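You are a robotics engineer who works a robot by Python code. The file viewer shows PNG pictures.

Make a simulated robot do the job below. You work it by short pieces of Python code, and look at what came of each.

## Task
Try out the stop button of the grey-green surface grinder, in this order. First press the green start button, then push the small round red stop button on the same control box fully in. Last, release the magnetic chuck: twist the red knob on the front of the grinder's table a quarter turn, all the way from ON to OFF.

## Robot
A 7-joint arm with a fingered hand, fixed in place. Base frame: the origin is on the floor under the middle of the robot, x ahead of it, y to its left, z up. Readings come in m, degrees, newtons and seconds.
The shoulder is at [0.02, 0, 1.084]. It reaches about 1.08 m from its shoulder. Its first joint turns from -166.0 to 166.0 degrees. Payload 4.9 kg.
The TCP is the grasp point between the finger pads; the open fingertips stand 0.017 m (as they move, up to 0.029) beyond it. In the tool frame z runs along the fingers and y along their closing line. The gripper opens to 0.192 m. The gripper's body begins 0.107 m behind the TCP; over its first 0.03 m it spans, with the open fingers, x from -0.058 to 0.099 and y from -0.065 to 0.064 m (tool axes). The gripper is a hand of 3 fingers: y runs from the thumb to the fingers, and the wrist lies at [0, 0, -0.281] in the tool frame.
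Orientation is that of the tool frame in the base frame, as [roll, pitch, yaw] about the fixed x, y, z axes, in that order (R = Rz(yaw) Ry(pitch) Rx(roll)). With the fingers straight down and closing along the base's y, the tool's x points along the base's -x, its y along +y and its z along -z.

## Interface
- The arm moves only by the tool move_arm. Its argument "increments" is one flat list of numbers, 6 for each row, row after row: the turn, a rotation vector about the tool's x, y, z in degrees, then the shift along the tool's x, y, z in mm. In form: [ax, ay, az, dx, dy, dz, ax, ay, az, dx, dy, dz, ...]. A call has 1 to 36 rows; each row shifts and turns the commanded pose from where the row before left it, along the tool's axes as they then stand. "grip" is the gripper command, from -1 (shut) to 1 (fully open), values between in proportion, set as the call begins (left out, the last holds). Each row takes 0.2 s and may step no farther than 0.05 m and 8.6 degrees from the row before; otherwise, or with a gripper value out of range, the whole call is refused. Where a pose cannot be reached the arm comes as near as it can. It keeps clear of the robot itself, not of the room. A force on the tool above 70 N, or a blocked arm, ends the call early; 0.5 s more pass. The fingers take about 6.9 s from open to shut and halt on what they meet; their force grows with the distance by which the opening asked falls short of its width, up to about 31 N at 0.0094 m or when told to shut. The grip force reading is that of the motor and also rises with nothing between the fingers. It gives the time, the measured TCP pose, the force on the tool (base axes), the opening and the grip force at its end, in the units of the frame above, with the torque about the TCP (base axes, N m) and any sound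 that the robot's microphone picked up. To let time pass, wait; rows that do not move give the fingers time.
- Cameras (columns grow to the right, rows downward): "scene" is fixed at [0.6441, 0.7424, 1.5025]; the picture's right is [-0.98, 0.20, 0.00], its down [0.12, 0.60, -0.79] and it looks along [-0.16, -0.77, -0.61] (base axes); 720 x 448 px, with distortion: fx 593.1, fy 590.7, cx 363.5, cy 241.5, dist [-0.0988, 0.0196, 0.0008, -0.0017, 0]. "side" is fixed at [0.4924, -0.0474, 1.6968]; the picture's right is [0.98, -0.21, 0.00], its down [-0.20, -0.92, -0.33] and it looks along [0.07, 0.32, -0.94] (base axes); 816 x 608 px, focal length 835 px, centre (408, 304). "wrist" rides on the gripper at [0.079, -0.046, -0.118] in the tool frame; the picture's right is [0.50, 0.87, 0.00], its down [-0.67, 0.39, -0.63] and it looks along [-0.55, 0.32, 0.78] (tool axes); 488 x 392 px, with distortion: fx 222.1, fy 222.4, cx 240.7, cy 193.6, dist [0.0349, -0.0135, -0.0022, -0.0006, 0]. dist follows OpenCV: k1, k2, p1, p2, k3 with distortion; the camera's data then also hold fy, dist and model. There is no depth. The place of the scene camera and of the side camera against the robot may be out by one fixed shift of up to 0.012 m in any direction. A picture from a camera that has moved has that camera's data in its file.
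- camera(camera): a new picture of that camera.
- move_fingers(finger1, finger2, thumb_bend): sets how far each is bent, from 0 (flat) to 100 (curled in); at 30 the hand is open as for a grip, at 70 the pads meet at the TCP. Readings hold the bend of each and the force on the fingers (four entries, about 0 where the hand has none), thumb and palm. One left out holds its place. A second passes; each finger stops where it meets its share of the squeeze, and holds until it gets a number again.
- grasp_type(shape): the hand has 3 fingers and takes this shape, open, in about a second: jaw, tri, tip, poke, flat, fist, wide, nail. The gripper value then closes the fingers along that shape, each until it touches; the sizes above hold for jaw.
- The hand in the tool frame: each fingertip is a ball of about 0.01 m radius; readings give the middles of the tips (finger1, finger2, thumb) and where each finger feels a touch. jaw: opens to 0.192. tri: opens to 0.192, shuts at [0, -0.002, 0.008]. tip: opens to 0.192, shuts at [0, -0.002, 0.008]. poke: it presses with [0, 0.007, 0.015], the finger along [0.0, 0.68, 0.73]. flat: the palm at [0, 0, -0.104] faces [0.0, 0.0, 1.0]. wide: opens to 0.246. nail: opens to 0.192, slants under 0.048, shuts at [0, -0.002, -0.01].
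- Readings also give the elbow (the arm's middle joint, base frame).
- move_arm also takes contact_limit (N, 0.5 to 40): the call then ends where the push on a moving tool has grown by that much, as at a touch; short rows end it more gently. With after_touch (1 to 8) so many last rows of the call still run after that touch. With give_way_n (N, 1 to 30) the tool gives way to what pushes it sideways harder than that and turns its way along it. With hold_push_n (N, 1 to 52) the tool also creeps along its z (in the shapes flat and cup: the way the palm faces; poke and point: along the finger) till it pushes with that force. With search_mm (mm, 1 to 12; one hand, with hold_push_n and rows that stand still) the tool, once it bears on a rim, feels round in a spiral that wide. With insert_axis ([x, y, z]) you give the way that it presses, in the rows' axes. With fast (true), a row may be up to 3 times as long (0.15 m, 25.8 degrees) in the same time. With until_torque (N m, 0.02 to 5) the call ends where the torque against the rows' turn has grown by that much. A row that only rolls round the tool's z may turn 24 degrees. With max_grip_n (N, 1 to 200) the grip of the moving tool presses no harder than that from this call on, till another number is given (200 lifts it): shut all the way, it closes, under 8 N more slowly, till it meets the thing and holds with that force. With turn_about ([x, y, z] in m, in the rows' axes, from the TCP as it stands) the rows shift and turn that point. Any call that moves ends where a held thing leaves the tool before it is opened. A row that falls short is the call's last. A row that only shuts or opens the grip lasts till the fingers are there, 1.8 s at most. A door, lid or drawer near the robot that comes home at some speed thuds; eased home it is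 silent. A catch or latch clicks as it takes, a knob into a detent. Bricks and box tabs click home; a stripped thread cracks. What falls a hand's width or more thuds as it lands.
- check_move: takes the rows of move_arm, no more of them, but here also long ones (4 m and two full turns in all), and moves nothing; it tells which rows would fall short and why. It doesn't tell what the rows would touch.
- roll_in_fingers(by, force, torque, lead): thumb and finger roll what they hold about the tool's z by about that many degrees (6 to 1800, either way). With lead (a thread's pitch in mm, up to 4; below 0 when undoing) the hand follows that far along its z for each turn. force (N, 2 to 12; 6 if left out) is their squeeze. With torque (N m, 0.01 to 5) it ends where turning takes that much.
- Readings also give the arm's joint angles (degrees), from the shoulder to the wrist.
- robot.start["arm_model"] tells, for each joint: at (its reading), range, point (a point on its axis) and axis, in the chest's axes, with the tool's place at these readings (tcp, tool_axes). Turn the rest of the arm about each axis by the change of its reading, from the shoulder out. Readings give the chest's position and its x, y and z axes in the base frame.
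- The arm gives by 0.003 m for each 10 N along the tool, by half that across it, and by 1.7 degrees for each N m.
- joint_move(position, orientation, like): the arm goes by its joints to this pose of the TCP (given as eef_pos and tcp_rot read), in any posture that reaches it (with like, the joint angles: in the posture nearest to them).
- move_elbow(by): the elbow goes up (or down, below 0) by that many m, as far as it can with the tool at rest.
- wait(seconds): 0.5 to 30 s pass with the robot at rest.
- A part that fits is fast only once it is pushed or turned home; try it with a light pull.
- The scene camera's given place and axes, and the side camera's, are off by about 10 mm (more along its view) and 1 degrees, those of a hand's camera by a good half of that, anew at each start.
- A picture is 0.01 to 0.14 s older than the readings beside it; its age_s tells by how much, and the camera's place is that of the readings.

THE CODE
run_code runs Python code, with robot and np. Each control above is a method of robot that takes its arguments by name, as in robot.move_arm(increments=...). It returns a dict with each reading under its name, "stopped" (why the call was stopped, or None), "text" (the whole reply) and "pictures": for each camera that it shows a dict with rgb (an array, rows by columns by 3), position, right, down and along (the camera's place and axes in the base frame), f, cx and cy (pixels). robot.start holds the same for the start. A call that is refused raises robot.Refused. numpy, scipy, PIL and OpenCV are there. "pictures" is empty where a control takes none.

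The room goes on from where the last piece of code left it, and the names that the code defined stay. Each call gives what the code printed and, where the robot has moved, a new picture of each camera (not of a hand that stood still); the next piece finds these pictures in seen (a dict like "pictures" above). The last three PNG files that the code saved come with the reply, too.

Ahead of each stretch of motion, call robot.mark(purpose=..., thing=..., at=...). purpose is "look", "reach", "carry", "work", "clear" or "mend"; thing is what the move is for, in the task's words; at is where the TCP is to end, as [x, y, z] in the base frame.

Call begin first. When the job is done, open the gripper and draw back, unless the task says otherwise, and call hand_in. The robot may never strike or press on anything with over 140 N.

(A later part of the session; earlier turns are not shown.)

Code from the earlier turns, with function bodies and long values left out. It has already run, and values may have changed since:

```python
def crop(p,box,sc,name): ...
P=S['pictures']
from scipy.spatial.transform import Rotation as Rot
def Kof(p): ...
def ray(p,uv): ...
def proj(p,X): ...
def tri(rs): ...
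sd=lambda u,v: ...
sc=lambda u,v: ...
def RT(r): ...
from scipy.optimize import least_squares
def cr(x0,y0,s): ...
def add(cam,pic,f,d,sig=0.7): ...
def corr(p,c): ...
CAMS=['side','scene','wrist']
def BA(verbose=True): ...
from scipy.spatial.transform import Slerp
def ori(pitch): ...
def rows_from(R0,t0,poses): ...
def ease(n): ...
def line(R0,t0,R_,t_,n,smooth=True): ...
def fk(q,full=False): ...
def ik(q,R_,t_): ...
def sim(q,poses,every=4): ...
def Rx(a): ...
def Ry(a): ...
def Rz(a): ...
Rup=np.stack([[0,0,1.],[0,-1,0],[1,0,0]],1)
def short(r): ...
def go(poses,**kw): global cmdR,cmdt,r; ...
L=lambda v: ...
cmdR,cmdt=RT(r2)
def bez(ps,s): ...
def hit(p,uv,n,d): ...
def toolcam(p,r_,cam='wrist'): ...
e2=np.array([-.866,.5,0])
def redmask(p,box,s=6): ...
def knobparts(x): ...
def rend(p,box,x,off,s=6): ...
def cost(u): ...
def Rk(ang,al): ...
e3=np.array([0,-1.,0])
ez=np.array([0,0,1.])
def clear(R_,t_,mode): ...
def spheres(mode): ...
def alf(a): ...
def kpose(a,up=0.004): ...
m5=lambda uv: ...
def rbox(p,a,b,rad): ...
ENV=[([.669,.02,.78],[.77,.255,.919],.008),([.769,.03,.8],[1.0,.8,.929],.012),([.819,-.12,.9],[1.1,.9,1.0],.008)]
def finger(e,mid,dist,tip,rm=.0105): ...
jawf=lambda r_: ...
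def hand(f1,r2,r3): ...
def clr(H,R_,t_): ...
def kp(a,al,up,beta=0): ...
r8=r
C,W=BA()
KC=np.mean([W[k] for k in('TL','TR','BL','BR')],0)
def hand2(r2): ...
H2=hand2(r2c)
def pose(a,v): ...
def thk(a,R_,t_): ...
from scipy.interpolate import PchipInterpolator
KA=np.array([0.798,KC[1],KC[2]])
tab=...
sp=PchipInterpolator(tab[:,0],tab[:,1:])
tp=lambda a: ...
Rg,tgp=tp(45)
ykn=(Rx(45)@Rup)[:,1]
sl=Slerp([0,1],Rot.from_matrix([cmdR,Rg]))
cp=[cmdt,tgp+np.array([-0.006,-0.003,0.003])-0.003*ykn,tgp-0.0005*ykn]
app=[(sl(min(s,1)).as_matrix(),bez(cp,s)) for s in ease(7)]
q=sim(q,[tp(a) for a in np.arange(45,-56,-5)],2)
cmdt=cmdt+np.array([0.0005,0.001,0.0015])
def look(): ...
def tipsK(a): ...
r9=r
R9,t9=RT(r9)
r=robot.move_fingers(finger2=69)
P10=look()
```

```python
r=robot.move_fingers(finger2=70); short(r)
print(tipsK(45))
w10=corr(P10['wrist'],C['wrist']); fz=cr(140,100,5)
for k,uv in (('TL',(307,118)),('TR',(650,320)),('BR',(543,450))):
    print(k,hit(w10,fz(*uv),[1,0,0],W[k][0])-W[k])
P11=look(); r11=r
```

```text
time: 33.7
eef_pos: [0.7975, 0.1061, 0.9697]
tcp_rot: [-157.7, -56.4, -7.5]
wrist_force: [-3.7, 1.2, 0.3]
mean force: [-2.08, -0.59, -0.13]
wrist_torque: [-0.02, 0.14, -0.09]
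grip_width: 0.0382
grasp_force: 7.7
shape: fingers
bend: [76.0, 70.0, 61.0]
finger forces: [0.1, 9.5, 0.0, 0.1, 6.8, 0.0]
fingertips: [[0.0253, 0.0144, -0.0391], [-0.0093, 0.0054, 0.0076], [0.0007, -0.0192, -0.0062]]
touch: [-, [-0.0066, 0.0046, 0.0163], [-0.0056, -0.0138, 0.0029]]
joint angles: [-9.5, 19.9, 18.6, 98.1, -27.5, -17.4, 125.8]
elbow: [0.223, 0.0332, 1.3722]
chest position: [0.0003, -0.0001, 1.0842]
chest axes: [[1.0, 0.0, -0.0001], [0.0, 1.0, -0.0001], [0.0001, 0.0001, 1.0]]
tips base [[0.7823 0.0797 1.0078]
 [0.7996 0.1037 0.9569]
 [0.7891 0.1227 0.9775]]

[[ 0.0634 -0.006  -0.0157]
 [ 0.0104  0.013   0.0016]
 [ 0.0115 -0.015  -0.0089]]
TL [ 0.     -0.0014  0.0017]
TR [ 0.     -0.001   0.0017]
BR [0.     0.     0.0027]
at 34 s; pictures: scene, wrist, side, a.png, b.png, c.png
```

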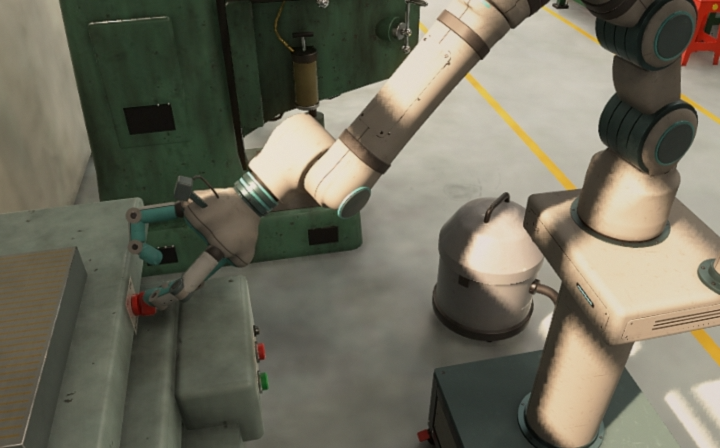

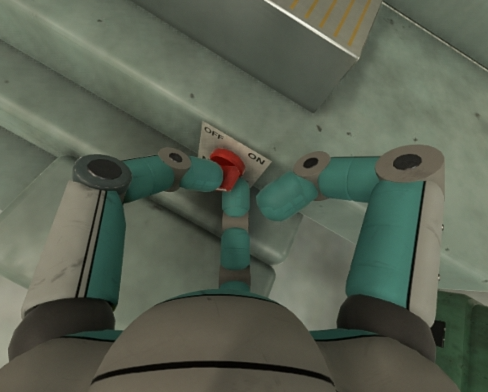

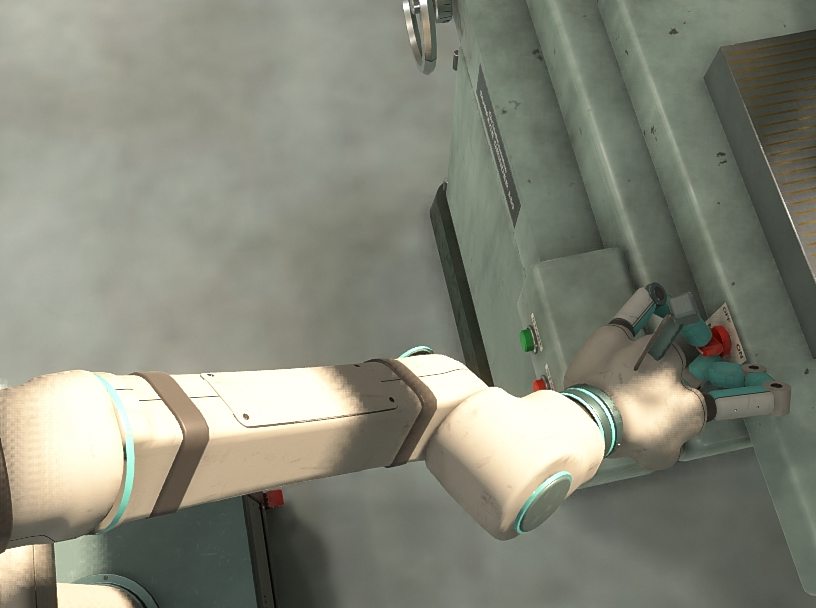

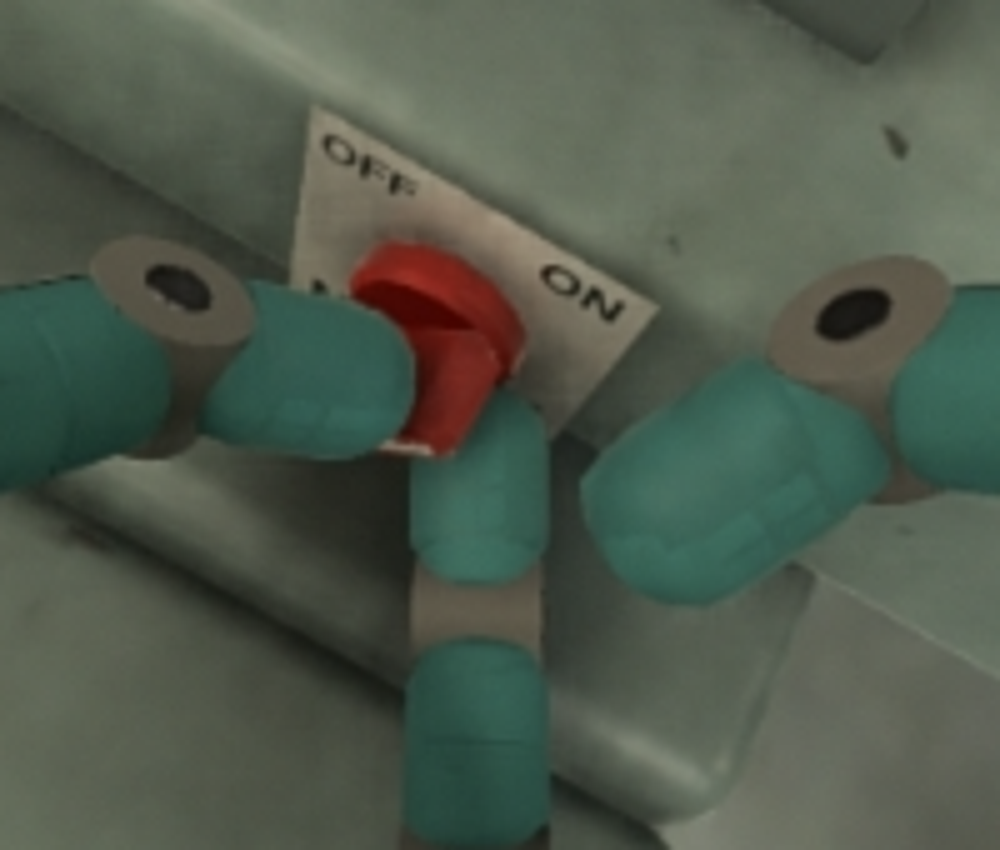

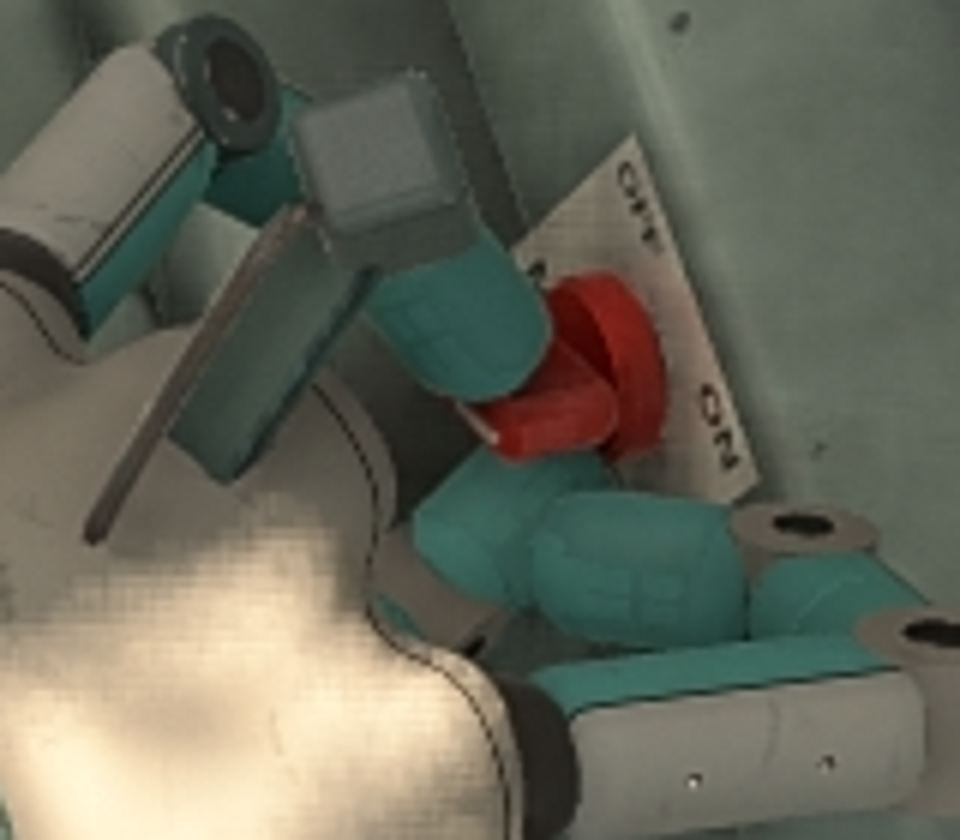

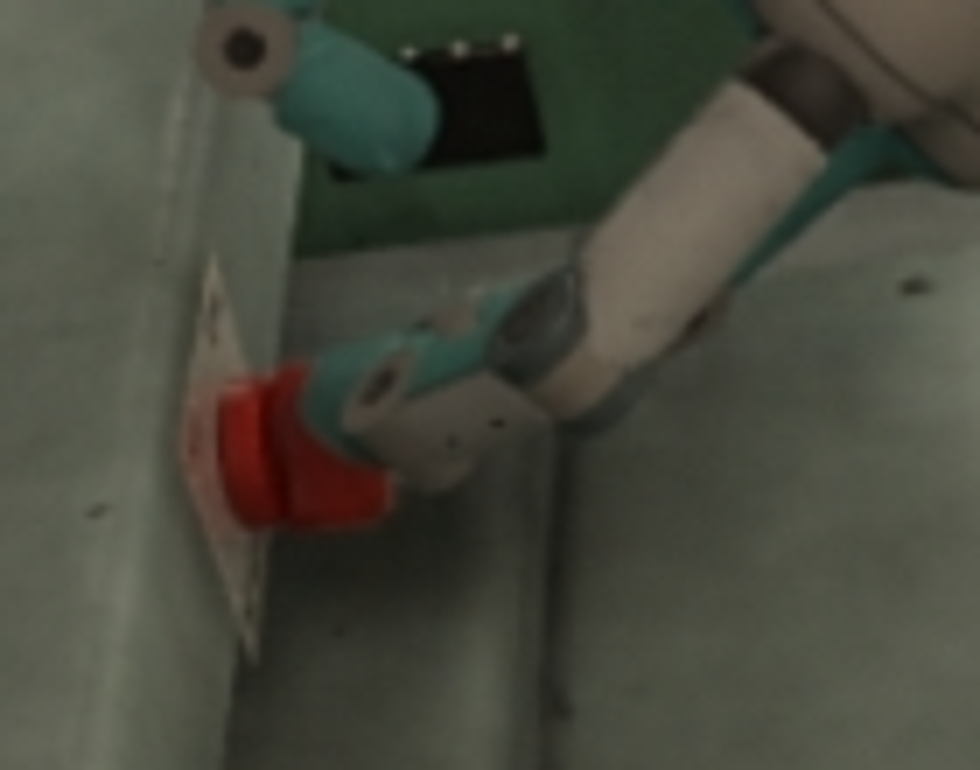

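```python
KA=np.array([0.798,0.1197,0.9605])
R11,t11=RT(r11); K45=Rx(45)@Rup
T2=np.array([-0.0093,0.0054,0.0076])+0.0035*(e2*0.68+ez*0.73); T3=np.array([0.0004,-0.0191,-0.005])+0.0035*(e3*0.36+ez*0.93)
for nm,p in (('c2',T2),('c3',T3),('t2',[-0.0066,0.0046,0.0163]),('t3',[-0.0056,-0.0138,0.0029])): print(nm,K45.T@(R11@np.array(p)+t11-KA))
ENV[1]=([.769,.03,.8],[1.0,.8,.931],.002); ENV[0]=([.669,.02,.78],[.77,.255,.921],.002); ENV[2]=([.819,-.12,.9],[1.1,.9,.995],.002)
TH=((.067,-.048),(.044,-.012),(.0203,-.002)); H2=hand2(0.011)
cmdt=np.array([0.7988,0.1066,0.9716]); c2k=K45.T@(cmdR@T2+cmdt-KA); c3k=K45.T@(cmdR@T3+cmdt-KA); print(c2k,c3k)
def pose(a,v):
    R_=Rx(v[0])@Rz(v[1])@Ry(v[2])@Rup@Rz(-30); K=Rx(a)@Rup
    s=np.clip((45-a)/25,0,1); p=c2k*(1-s)+np.array([0.009,0.0145,0.0015])*s
    return R_,KA+K@p-R_@T2
sol=[];v=np.array([37,-6,35.])
for a in np.arange(35,-56,-10):
    def res(v):
        R_,t_=pose(a,v); d=(thk(a,R_,t_)-[0.009,-0.0157,-0.005])*1000
        pitch=np.degrees(np.arcsin(-R_[2,2])); c=np.array([min(float((rbox(h[:,:3]@R_.T+t_,*b)-h[:,3]).min()) for b in ENV)*1000 for h in H2])
        return np.concatenate([d[[0,2]],[(pitch-(21+8*(a/45)**2))/1.5,max(v[2]-42,0)/2],5*np.minimum(c-3.5,0)])
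    v=least_squares(res,v,diff_step=1e-3).x; sol.append((a,*v)); R_,t_=pose(a,v)
    print(a,v.round(1),thk(a,R_,t_),clr(H2,R_,t_),R_[:,2])
q=sim(r11['joint angles'],[pose(s_[0],s_[1:]) for s_ in sol],1)
```

```text
c2 [0.0067 0.0164 0.0028]
c3 [ 0.0066 -0.0142 -0.0056]
t2 [0.0053 0.0132 0.01  ]
t3 [ 0.0036 -0.0048 -0.0039]
[0.0077 0.0147 0.0041] [ 0.0076 -0.0159 -0.0044]
35 [32.2 -7.7 26. ] [ 0.009  -0.0161 -0.005 ] [30.8, 8.3, 15.6] [ 0.8903  0.1318 -0.4359]
25 [ 23.1 -10.   21.4] [ 0.009  -0.0164 -0.005 ] [40.4, 9.4, 15.6] [ 0.9173 -0.0054 -0.3983]
15 [ 13.2 -11.   19.9] [ 0.009  -0.0165 -0.005 ] [43.3, 10.0, 15.6] [ 0.9228 -0.0969 -0.3728]
5 [  3.  -11.   20.6] [ 0.009  -0.0165 -0.005 ] [41.1, 10.0, 15.6] [ 0.9191 -0.1601 -0.36  ]
-5 [ -7.9 -10.9  22.8] [ 0.009  -0.0165 -0.005 ] [41.8, 9.9, 13.3] [ 0.9052 -0.226  -0.36  ]
-15 [-19.6 -10.6  27. ] [ 0.009  -0.0165 -0.005 ] [38.1, 9.8, 7.2] [ 0.8757 -0.3069 -0.3728]
-25 [-30.7  -9.8  33.7] [ 0.0098 -0.0165 -0.0051] [28.8, 9.6, 3.5] [ 0.82   -0.4053 -0.4041]
-35 [-39.7  -6.9  43. ] [ 0.0122 -0.0162 -0.0059] [18.3, 9.3, 3.4] [ 0.7257 -0.5036 -0.4688]
-45 [-44.4  -2.4  44.9] [ 0.0154 -0.0151 -0.008 ] [13.5, 9.4, 3.3] [ 0.7075 -0.5149 -0.4841]
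-55 [-52.3   7.1  46.7] [ 0.0167 -0.0129 -0.0126] [3.7, 9.6, 3.3] [ 0.6804 -0.5243 -0.512 ]
0 [-15.  16.  26.  90.  20. -17.  80.] 0.0
1 [-17.  20.  20.  90.  47. -22.  47.] 0.0
2 [-19.  24.  15.  90.  58. -28.  29.] 0.0
3 [-21.  27.  13.  90.  64. -32.  14.] 0.0
4 [-22.  29.  10.  89.  72. -35.  -2.] 0.0
5 [-23.  33.   7.  86.  81. -39. -21.] 0.0
6 [-24.  37.   3.  82.  92. -44. -41.] 0.0
7 [-24.  42.  -1.  76. 105. -51. -62.] 0.0
8 [-24.  43.  -1.  74. 107. -52. -71.] 0.0
9 [-24.  45.  -2.  73. 111. -54. -86.] 0.0
at 34 s; pictures: none, as the robot has not moved
```

```python
tab=np.array([[45,37,-6,35],[35,30.5,-9,26],[25,22,-11,20.5],[15,12.5,-12,19],[5,2.5,-12,20],[-5,-8,-12,22.5],[-15,-19,-11,27],[-25,-30,-9.8,34],[-35,-39,-6.9,42],[-45,-44,-3,45],[-60,-46,2,46]])[::-1]
sp=PchipInterpolator(tab[:,0],tab[:,1:])
angs=[43,40,36,32,28,23.5,19,14,9,4,-1,-6,-11,-16,-20,-22]
ps=[tp(a) for a in angs]
rw=np.array(rows_from(cmdR,cmdt,ps)).reshape(-1,6); print(np.linalg.norm(rw[:,:3],axis=1).max(),np.linalg.norm(rw[:,3:],axis=1).max())
robot.mark(purpose="work",thing="red knob of the magnetic chuck",at=L(tp(-45)[1]))
short(go(ps,contact_limit=25))
print(tipsK(-22),np.array(r['eef_pos'])-cmdt); P12=look(); r12=r
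```

```text
5.682166918325651 1.650482396163791
time: 35.7
eef_pos: [0.7956, 0.1083, 0.977]
tcp_rot: [166.7, -66.4, 12.8]
wrist_force: [-3.9, -6.1, 0.2]
wrist_torque: [-0.03, 0.07, -0.03]
grip_width: 0.0414
grasp_force: 6.0
shape: fingers
bend: [76.0, 70.0, 62.0]
finger forces: [0.1, 10.4, 0.1, 0.0, 2.6, 0.0]
fingertips: [[0.0253, 0.0144, -0.0391], [-0.0075, 0.0041, 0.009], [0.0006, -0.0208, -0.0029]]
touch: [-, [-0.0052, -0.0015, 0.0118], [-0.0053, -0.0149, 0.0032]]
joint angles: [-17.6, 24.5, 12.3, 94.0, 48.3, -24.1, 46.4]
elbow: [0.2259, 0.0661, 1.3726]
joints allow a turn about the tool's z of: [190.0, -220.0]
chest position: [0.0002, -0.0002, 1.0842]
chest axes: [[1.0, 0.0, 0.0], [0.0, 1.0, 0.0001], [0.0, -0.0001, 1.0]]
stopped in row 6: the held thing left the tool; the commanded pose is now the measured one
tips base [[0.7696 0.0973 1.0167]
 [0.801  0.1033 0.967 ]
 [0.793  0.1291 0.9768]]

[[ 0.0437  0.0419 -0.0284]
 [-0.0001  0.0176  0.003 ]
 [ 0.0186 -0.0027 -0.005 ]] [0. 0. 0.]
at 36 s; pictures: scene, wrist, side, a.png, b.png, c.png
```

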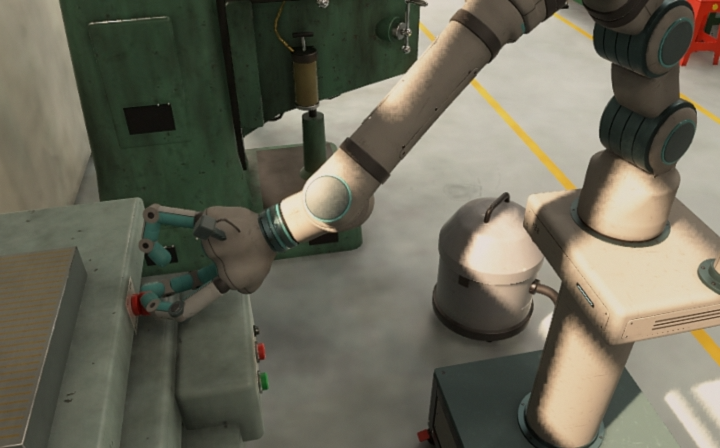

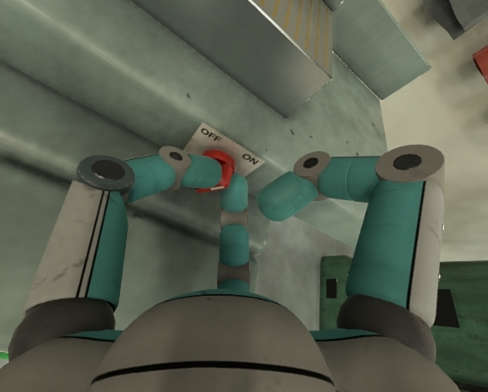

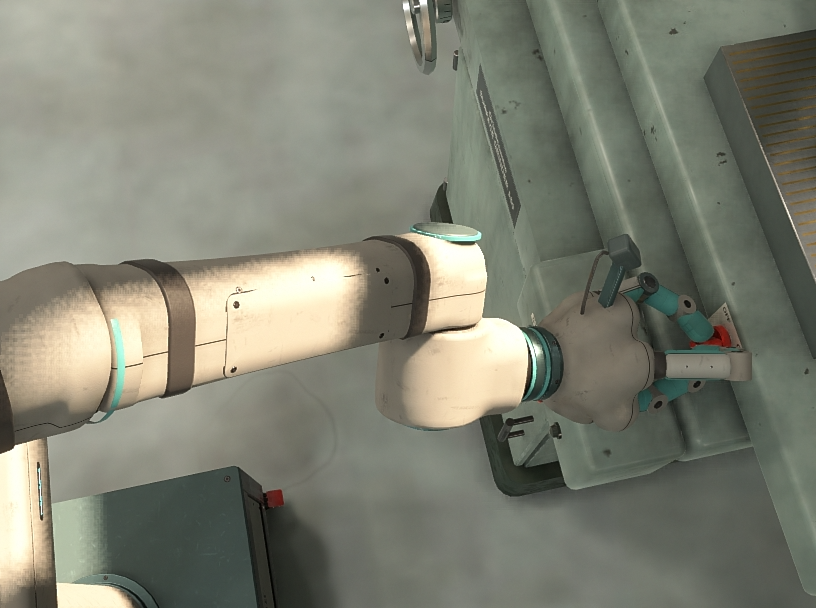

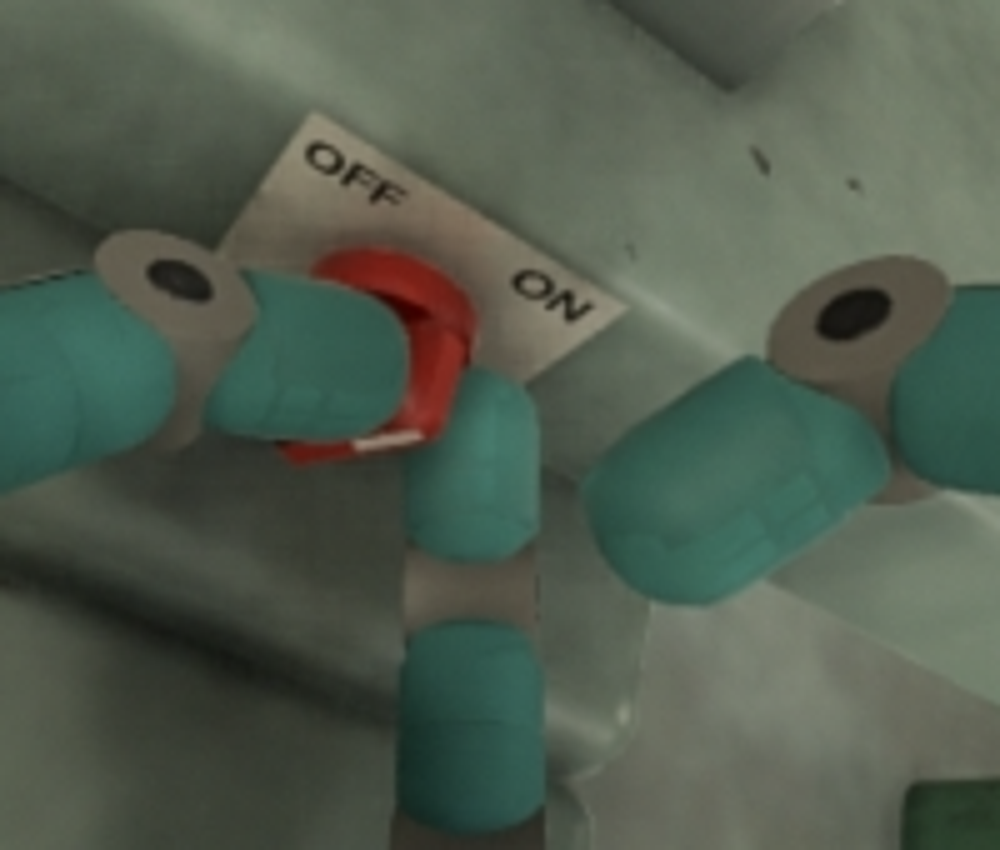

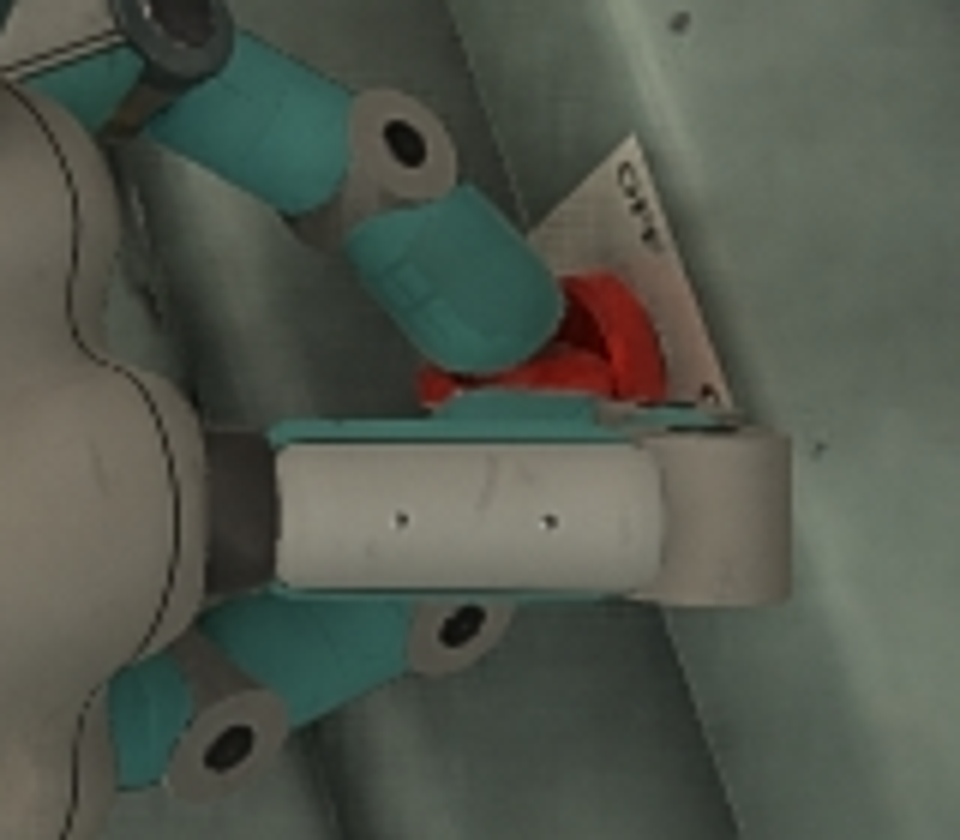

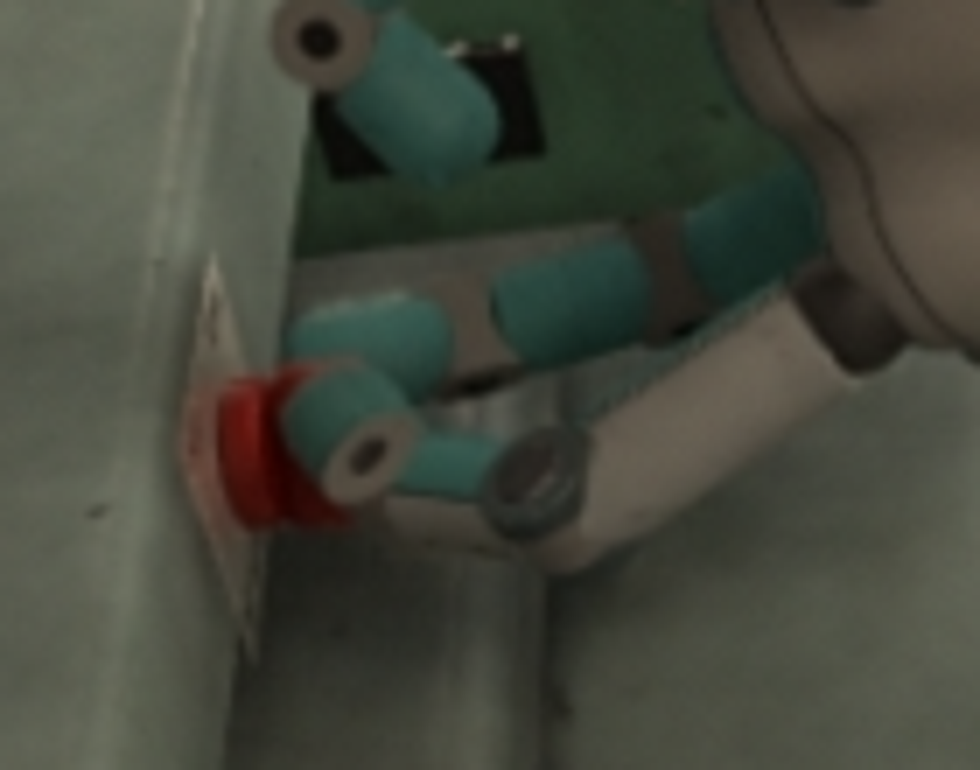

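```python
def kang(pic,cam,a,b):
    p=corr(pic,C[cam]); A=hit(p,a,[1,0,0],0.7903); B=hit(p,b,[1,0,0],0.7903); d=B-A
    return np.degrees(np.arctan2(-d[1],d[2])),A,B
print(kang(P12['wrist'],'wrist',fz(355,446),fz(421,435)))
print(kang(P10['wrist'],'wrist',fz(363,455),fz(425,460)))
R12,t12=RT(r12)
best=min(np.arange(0,45,0.5),key=lambda a:Rot.from_matrix(tp(a)[0].T@R12).magnitude()); print(best,np.degrees(Rot.from_matrix(tp(best)[0].T@R12).magnitude()),t12-tp(best)[1])
Kb=Rx(best)@Rup
for p in ([-0.0052,-0.0015,0.0118],[-0.0053,-0.0149,0.0032]): print(Kb.T@(R12@np.array(p)+t12-KA))
print(tipsK(best),Kb.T@np.array(r12['wrist_force']))
w12=corr(P12['wrist'],C['wrist'])
for k,uv in (('TL',(313,111)),('TR',(628,307))): print(k,hit(w12,fz(*uv),[1,0,0],W[k][0])-W[k])
```

```text
(np.float64(25.82420651894661), array([0.7903, 0.1173, 0.9599]), array([0.7903, 0.1119, 0.9711]))
(np.float64(39.314398314329544), array([0.7903, 0.1181, 0.9613]), array([0.7903, 0.1094, 0.9719]))
25.5 0.3107585464170201 [ 0.0004 -0.0024  0.0011]
[0.0109 0.0066 0.0064]
[ 0.0069 -0.0065 -0.0017]
[[ 0.0604 -0.004  -0.0284]
 [ 0.0129  0.012   0.003 ]
 [ 0.0106 -0.0155 -0.005 ]] [ 2.8066  5.4197 -3.9   ]
TL [ 0.     -0.0025 -0.0003]
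TR [ 0.     -0.0021  0.0002]
at 36 s; pictures: none, as the robot has not moved
```

```python
def cur_a():
    R_,t_=RT(r); return min(np.arange(-60,45,0.5),key=lambda a:Rot.from_matrix(tp(a)[0].T@R_).magnitude())
KA=np.array([0.7975,0.1192,0.9602])
ps=[tp(a) for a in [23,19,14,9,4,-1,-6,-11,-16,-21,-25,-28]]
short(go(ps,contact_limit=25))
a_=cur_a(); print(a_,tipsK(a_),np.array(r['eef_pos'])-tp(a_)[1]); P13=look(); r13=r
```

```text
time: 38.7
eef_pos: [0.7964, 0.1204, 0.9762]
tcp_rot: [116.9, -27.9, 52.1]
wrist_force: [-6.7, -2.4, 1.6]
wrist_torque: [-0.08, -0.01, -0.07]
grip_width: 0.0443
grasp_force: 7.3
shape: fingers
bend: [76.0, 72.0, 62.0]
finger forces: [0.0, 11.0, 0.1, 0.1, 3.1, 0.1]
fingertips: [[0.0253, 0.0144, -0.0391], [-0.0042, 0.0026, 0.0062], [-0.0002, -0.0232, -0.0004]]
touch: [-, [-0.001, 0.0016, 0.0127], [-0.0007, -0.0153, 0.0]]
joint angles: [-23.0, 37.0, 1.4, 85.1, 89.3, -42.6, -34.8]
elbow: [0.2526, 0.0991, 1.3439]
joints allow a turn about the tool's z of: [210.0, -130.0]
chest position: [0.0002, -0.0002, 1.0842]
chest axes: [[1.0, 0.0, 0.0001], [0.0, 1.0, 0.0], [-0.0001, 0.0, 1.0]]
heard: click
stopped in row 11: the held thing left the tool; the commanded pose is now the measured one
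tips base [[0.779  0.1442 1.015 ]
 [0.7996 0.1135 0.9738]
 [0.7936 0.1345 0.958 ]]

-22.0 [[ 0.0602 -0.0026 -0.0185]
 [ 0.0105  0.0104  0.0021]
 [ 0.0037 -0.015  -0.0039]] [ 0.0005 -0.0045 -0.002 ]
at 39 s; pictures: scene, wrist, side, a.png, b.png, c.png
```

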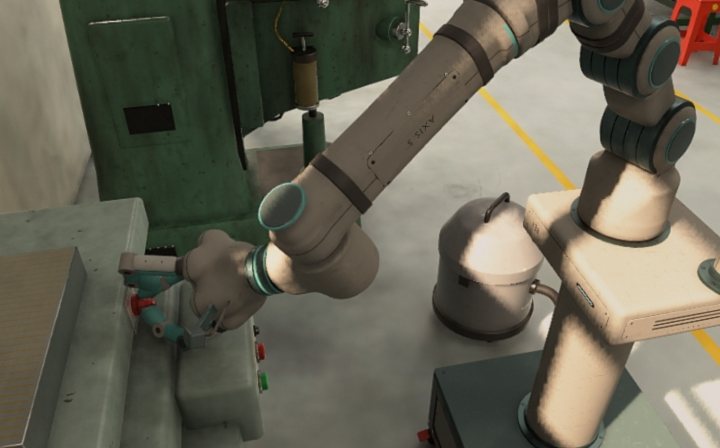

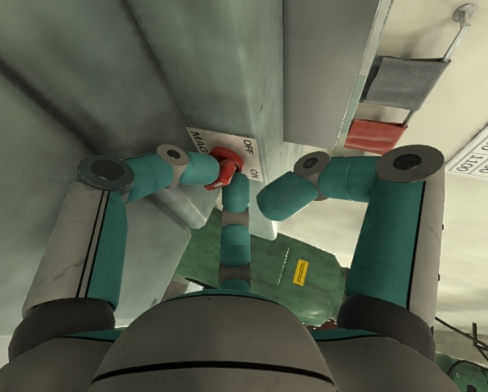

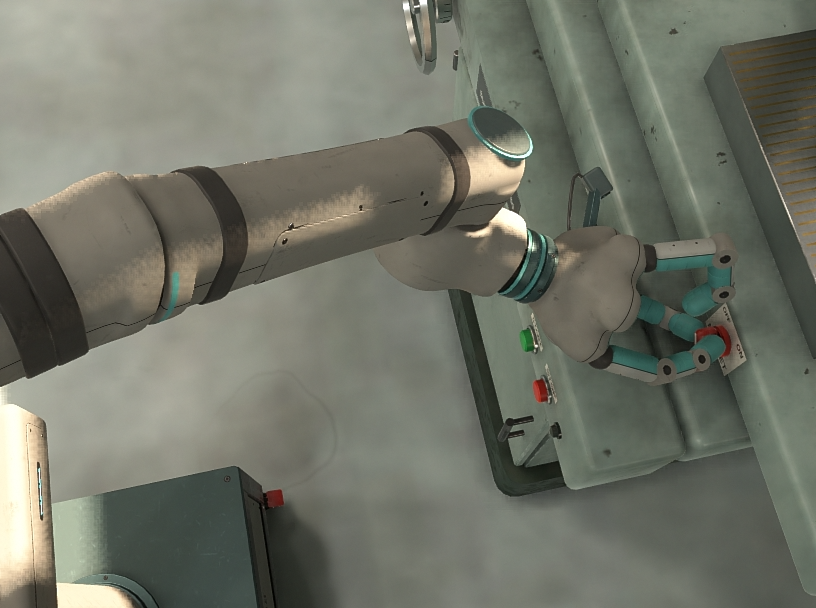

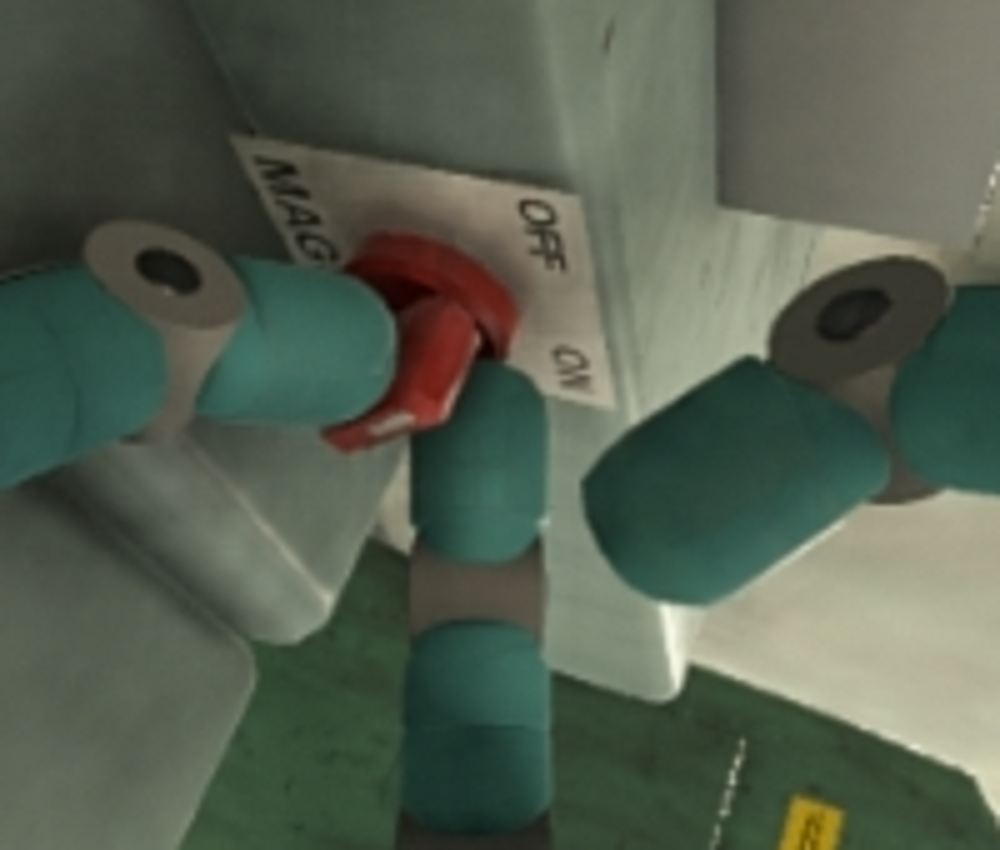

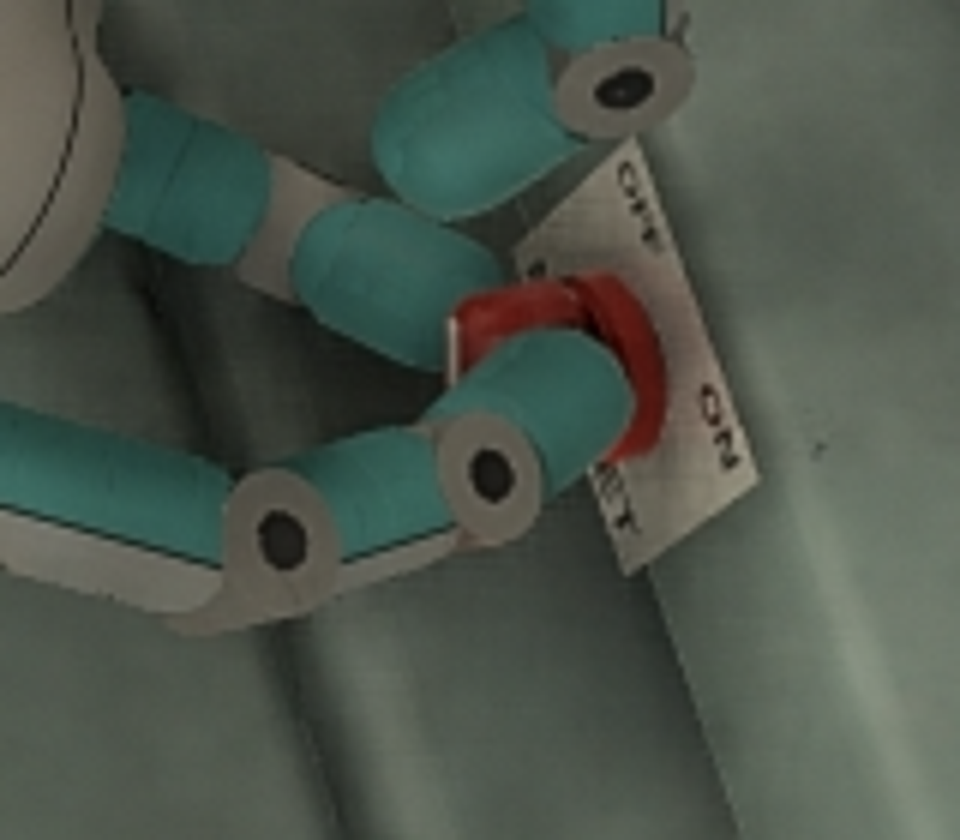

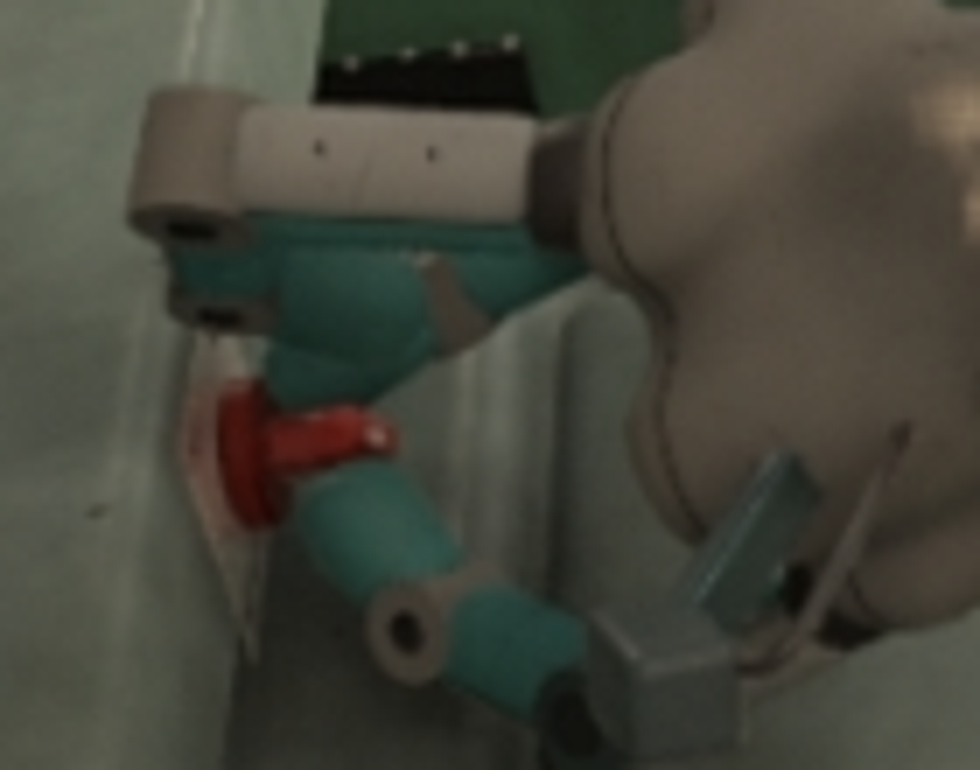

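```python
fs=cr(620,280,6); fn=cr(100,240,7)
print(kang(P13['wrist'],'wrist',fz(371,436),fz(413,414)))
print(kang(P13['side'],'side',fs(453,385),fs(452,317)))
print('ON ref',kang(P['side'],'side',cr(670,290,10)(258,562),cr(670,290,10)(330,640)))
sdc=corr(P['side'],C['side']); scc=corr(P['scene'],C['scene'])
ax=np.array([0.7903,KC[1],KC[2]]); rm=np.linalg.norm((W['mark']-ax)[1:])
for a in (45,-25,-35,-45):
    d=Rx(a)@np.array([0,0,1.]); pts_=np.array([ax+d*(rm-0.005),ax+d*(rm+0.005)])
    print(a,((proj(sdc,pts_)+.5-[620,280])*6).round(0).tolist(),((proj(scc,pts_)+.5-[100,240])*7).round(0).tolist())
R13,t13=RT(r13)
for p in ([-0.001,0.0016,0.0127],[-0.0007,-0.0153,0.0]): print((Rx(-45)@Rup).T@(R13@np.array(p)+t13-KA))
print(tipsK(-45))
w13=corr(P13['wrist'],C['wrist'])
for k,uv in (('TL',(579,194)),('TR',(614,408)),('BL',(229,134))): print(k,hit(w13,fz(*uv),[1,0,0],W[k][0])-W[k])
TH=((.067,-.047),(.046,-.011),(.0245,.0025)); print(clr(hand2(.006),R13,t13))
```

```text
(np.float64(-47.103941466857144), array([0.7903, 0.1203, 0.9622]), array([0.7903, 0.1311, 0.9723]))
(np.float64(-46.3744052189891), array([0.7903, 0.1218, 0.9606]), array([0.7903, 0.1304, 0.9688]))
ON ref (np.float64(47.400569833813734), array([0.7903, 0.1201, 0.9598]), array([0.7903, 0.1095, 0.9695]))
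45 [[462.0, 408.0], [492.0, 438.0]] [[384.0, 424.0], [378.0, 372.0]]
-25 [[455.0, 384.0], [466.0, 341.0]] [[382.0, 434.0], [369.0, 414.0]]
-35 [[454.0, 382.0], [459.0, 331.0]] [[382.0, 437.0], [370.0, 426.0]]
-45 [[452.0, 380.0], [452.0, 323.0]] [[382.0, 440.0], [371.0, 438.0]]
[0.0045 0.012  0.0091]
[ 0.0096 -0.0045 -0.003 ]
[[ 0.0564  0.0211 -0.0185]
 [ 0.0056  0.0136  0.0021]
 [ 0.0093 -0.0124 -0.0039]]
TL [ 0.     -0.0014  0.0025]
TR [ 0.     -0.0002  0.002 ]
BL [ 0.     -0.0005  0.0034]
[29.8, 7.6, 0.5]
at 39 s; pictures: none, as the robot has not moved
```

```python
back=cmdt+np.array([-0.17,0.05,0.09])
robot.mark(purpose="clear",thing="red knob of the magnetic chuck",at=L(back))
r=robot.move_fingers(finger2=62); short(r)
assert max(r['finger forces'])<6
cp=[cmdt,cmdt+np.array([-0.06,0.033,0.026]),back]
ps=[(cmdR,bez(cp,s)) for s in ease(12)]
short(go(ps))
P14=look(); r14=r
```

```text
time: 40.0
eef_pos: [0.797, 0.1247, 0.9763]
tcp_rot: [116.9, -28.1, 52.4]
wrist_force: [0.8, 2.2, -2.1]
mean force: [0.18, 2.89, -3.18]
wrist_torque: [0.04, 0.04, -0.01]
grip_width: 0.037
grasp_force: 1.2
shape: fingers
bend: [76.0, 63.0, 61.0]
finger forces: [0.0, 0.0, 0.1, 0.0, 3.0, 0.0]
fingertips: [[0.0253, 0.0144, -0.0391], [-0.0219, 0.0144, 0.0083], [-0.0003, -0.018, -0.0069]]
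touch: [-, -, [-0.0067, -0.012, 0.0025]]
joint angles: [-23.0, 37.2, 1.3, 84.9, 89.3, -42.2, -34.7]
elbow: [0.2542, 0.0988, 1.3461]
chest position: [0.0003, -0.0001, 1.0842]
chest axes: [[1.0, 0.0, -0.0001], [0.0, 1.0, -0.0001], [0.0001, 0.0001, 1.0]]
tips base [[0.7794 0.1483 1.0151]
 [0.7936 0.0975 0.974 ]
 [0.7892 0.138  0.9648]]

time: 42.9
eef_pos: [0.6267, 0.1719, 1.067]
tcp_rot: [116.9, -28.2, 52.4]
wrist_force: [0.0, -0.2, 0.9]
wrist_torque: [0.02, 0.0, 0.02]
grip_width: 0.0408
grasp_force: 0.1
shape: fingers
bend: [76.0, 62.0, 63.0]
finger forces: [0.0, 0.0, 0.1, 0.0, 0.0, 0.0]
fingertips: [[0.0253, 0.0144, -0.0391], [-0.0255, 0.014, 0.0079], [0.0009, -0.0189, -0.0022]]
joint angles: [-35.8, 12.0, 2.2, 107.7, 96.9, -53.0, -35.8]
elbow: [0.1153, 0.0689, 1.4265]
joints allow a turn about the tool's z of: [210.0, -130.0]
chest position: [0.0002, -0.0001, 1.0842]
chest axes: [[1.0, 0.0, 0.0], [0.0, 1.0, 0.0], [0.0, 0.0, 1.0]]
tips base [[0.609  0.1954 1.1059]
 [0.621  0.1426 1.0628]
 [0.6234 0.1849 1.0534]]
at 43 s; pictures: scene, wrist, side, a.png, b.png, c.png
```

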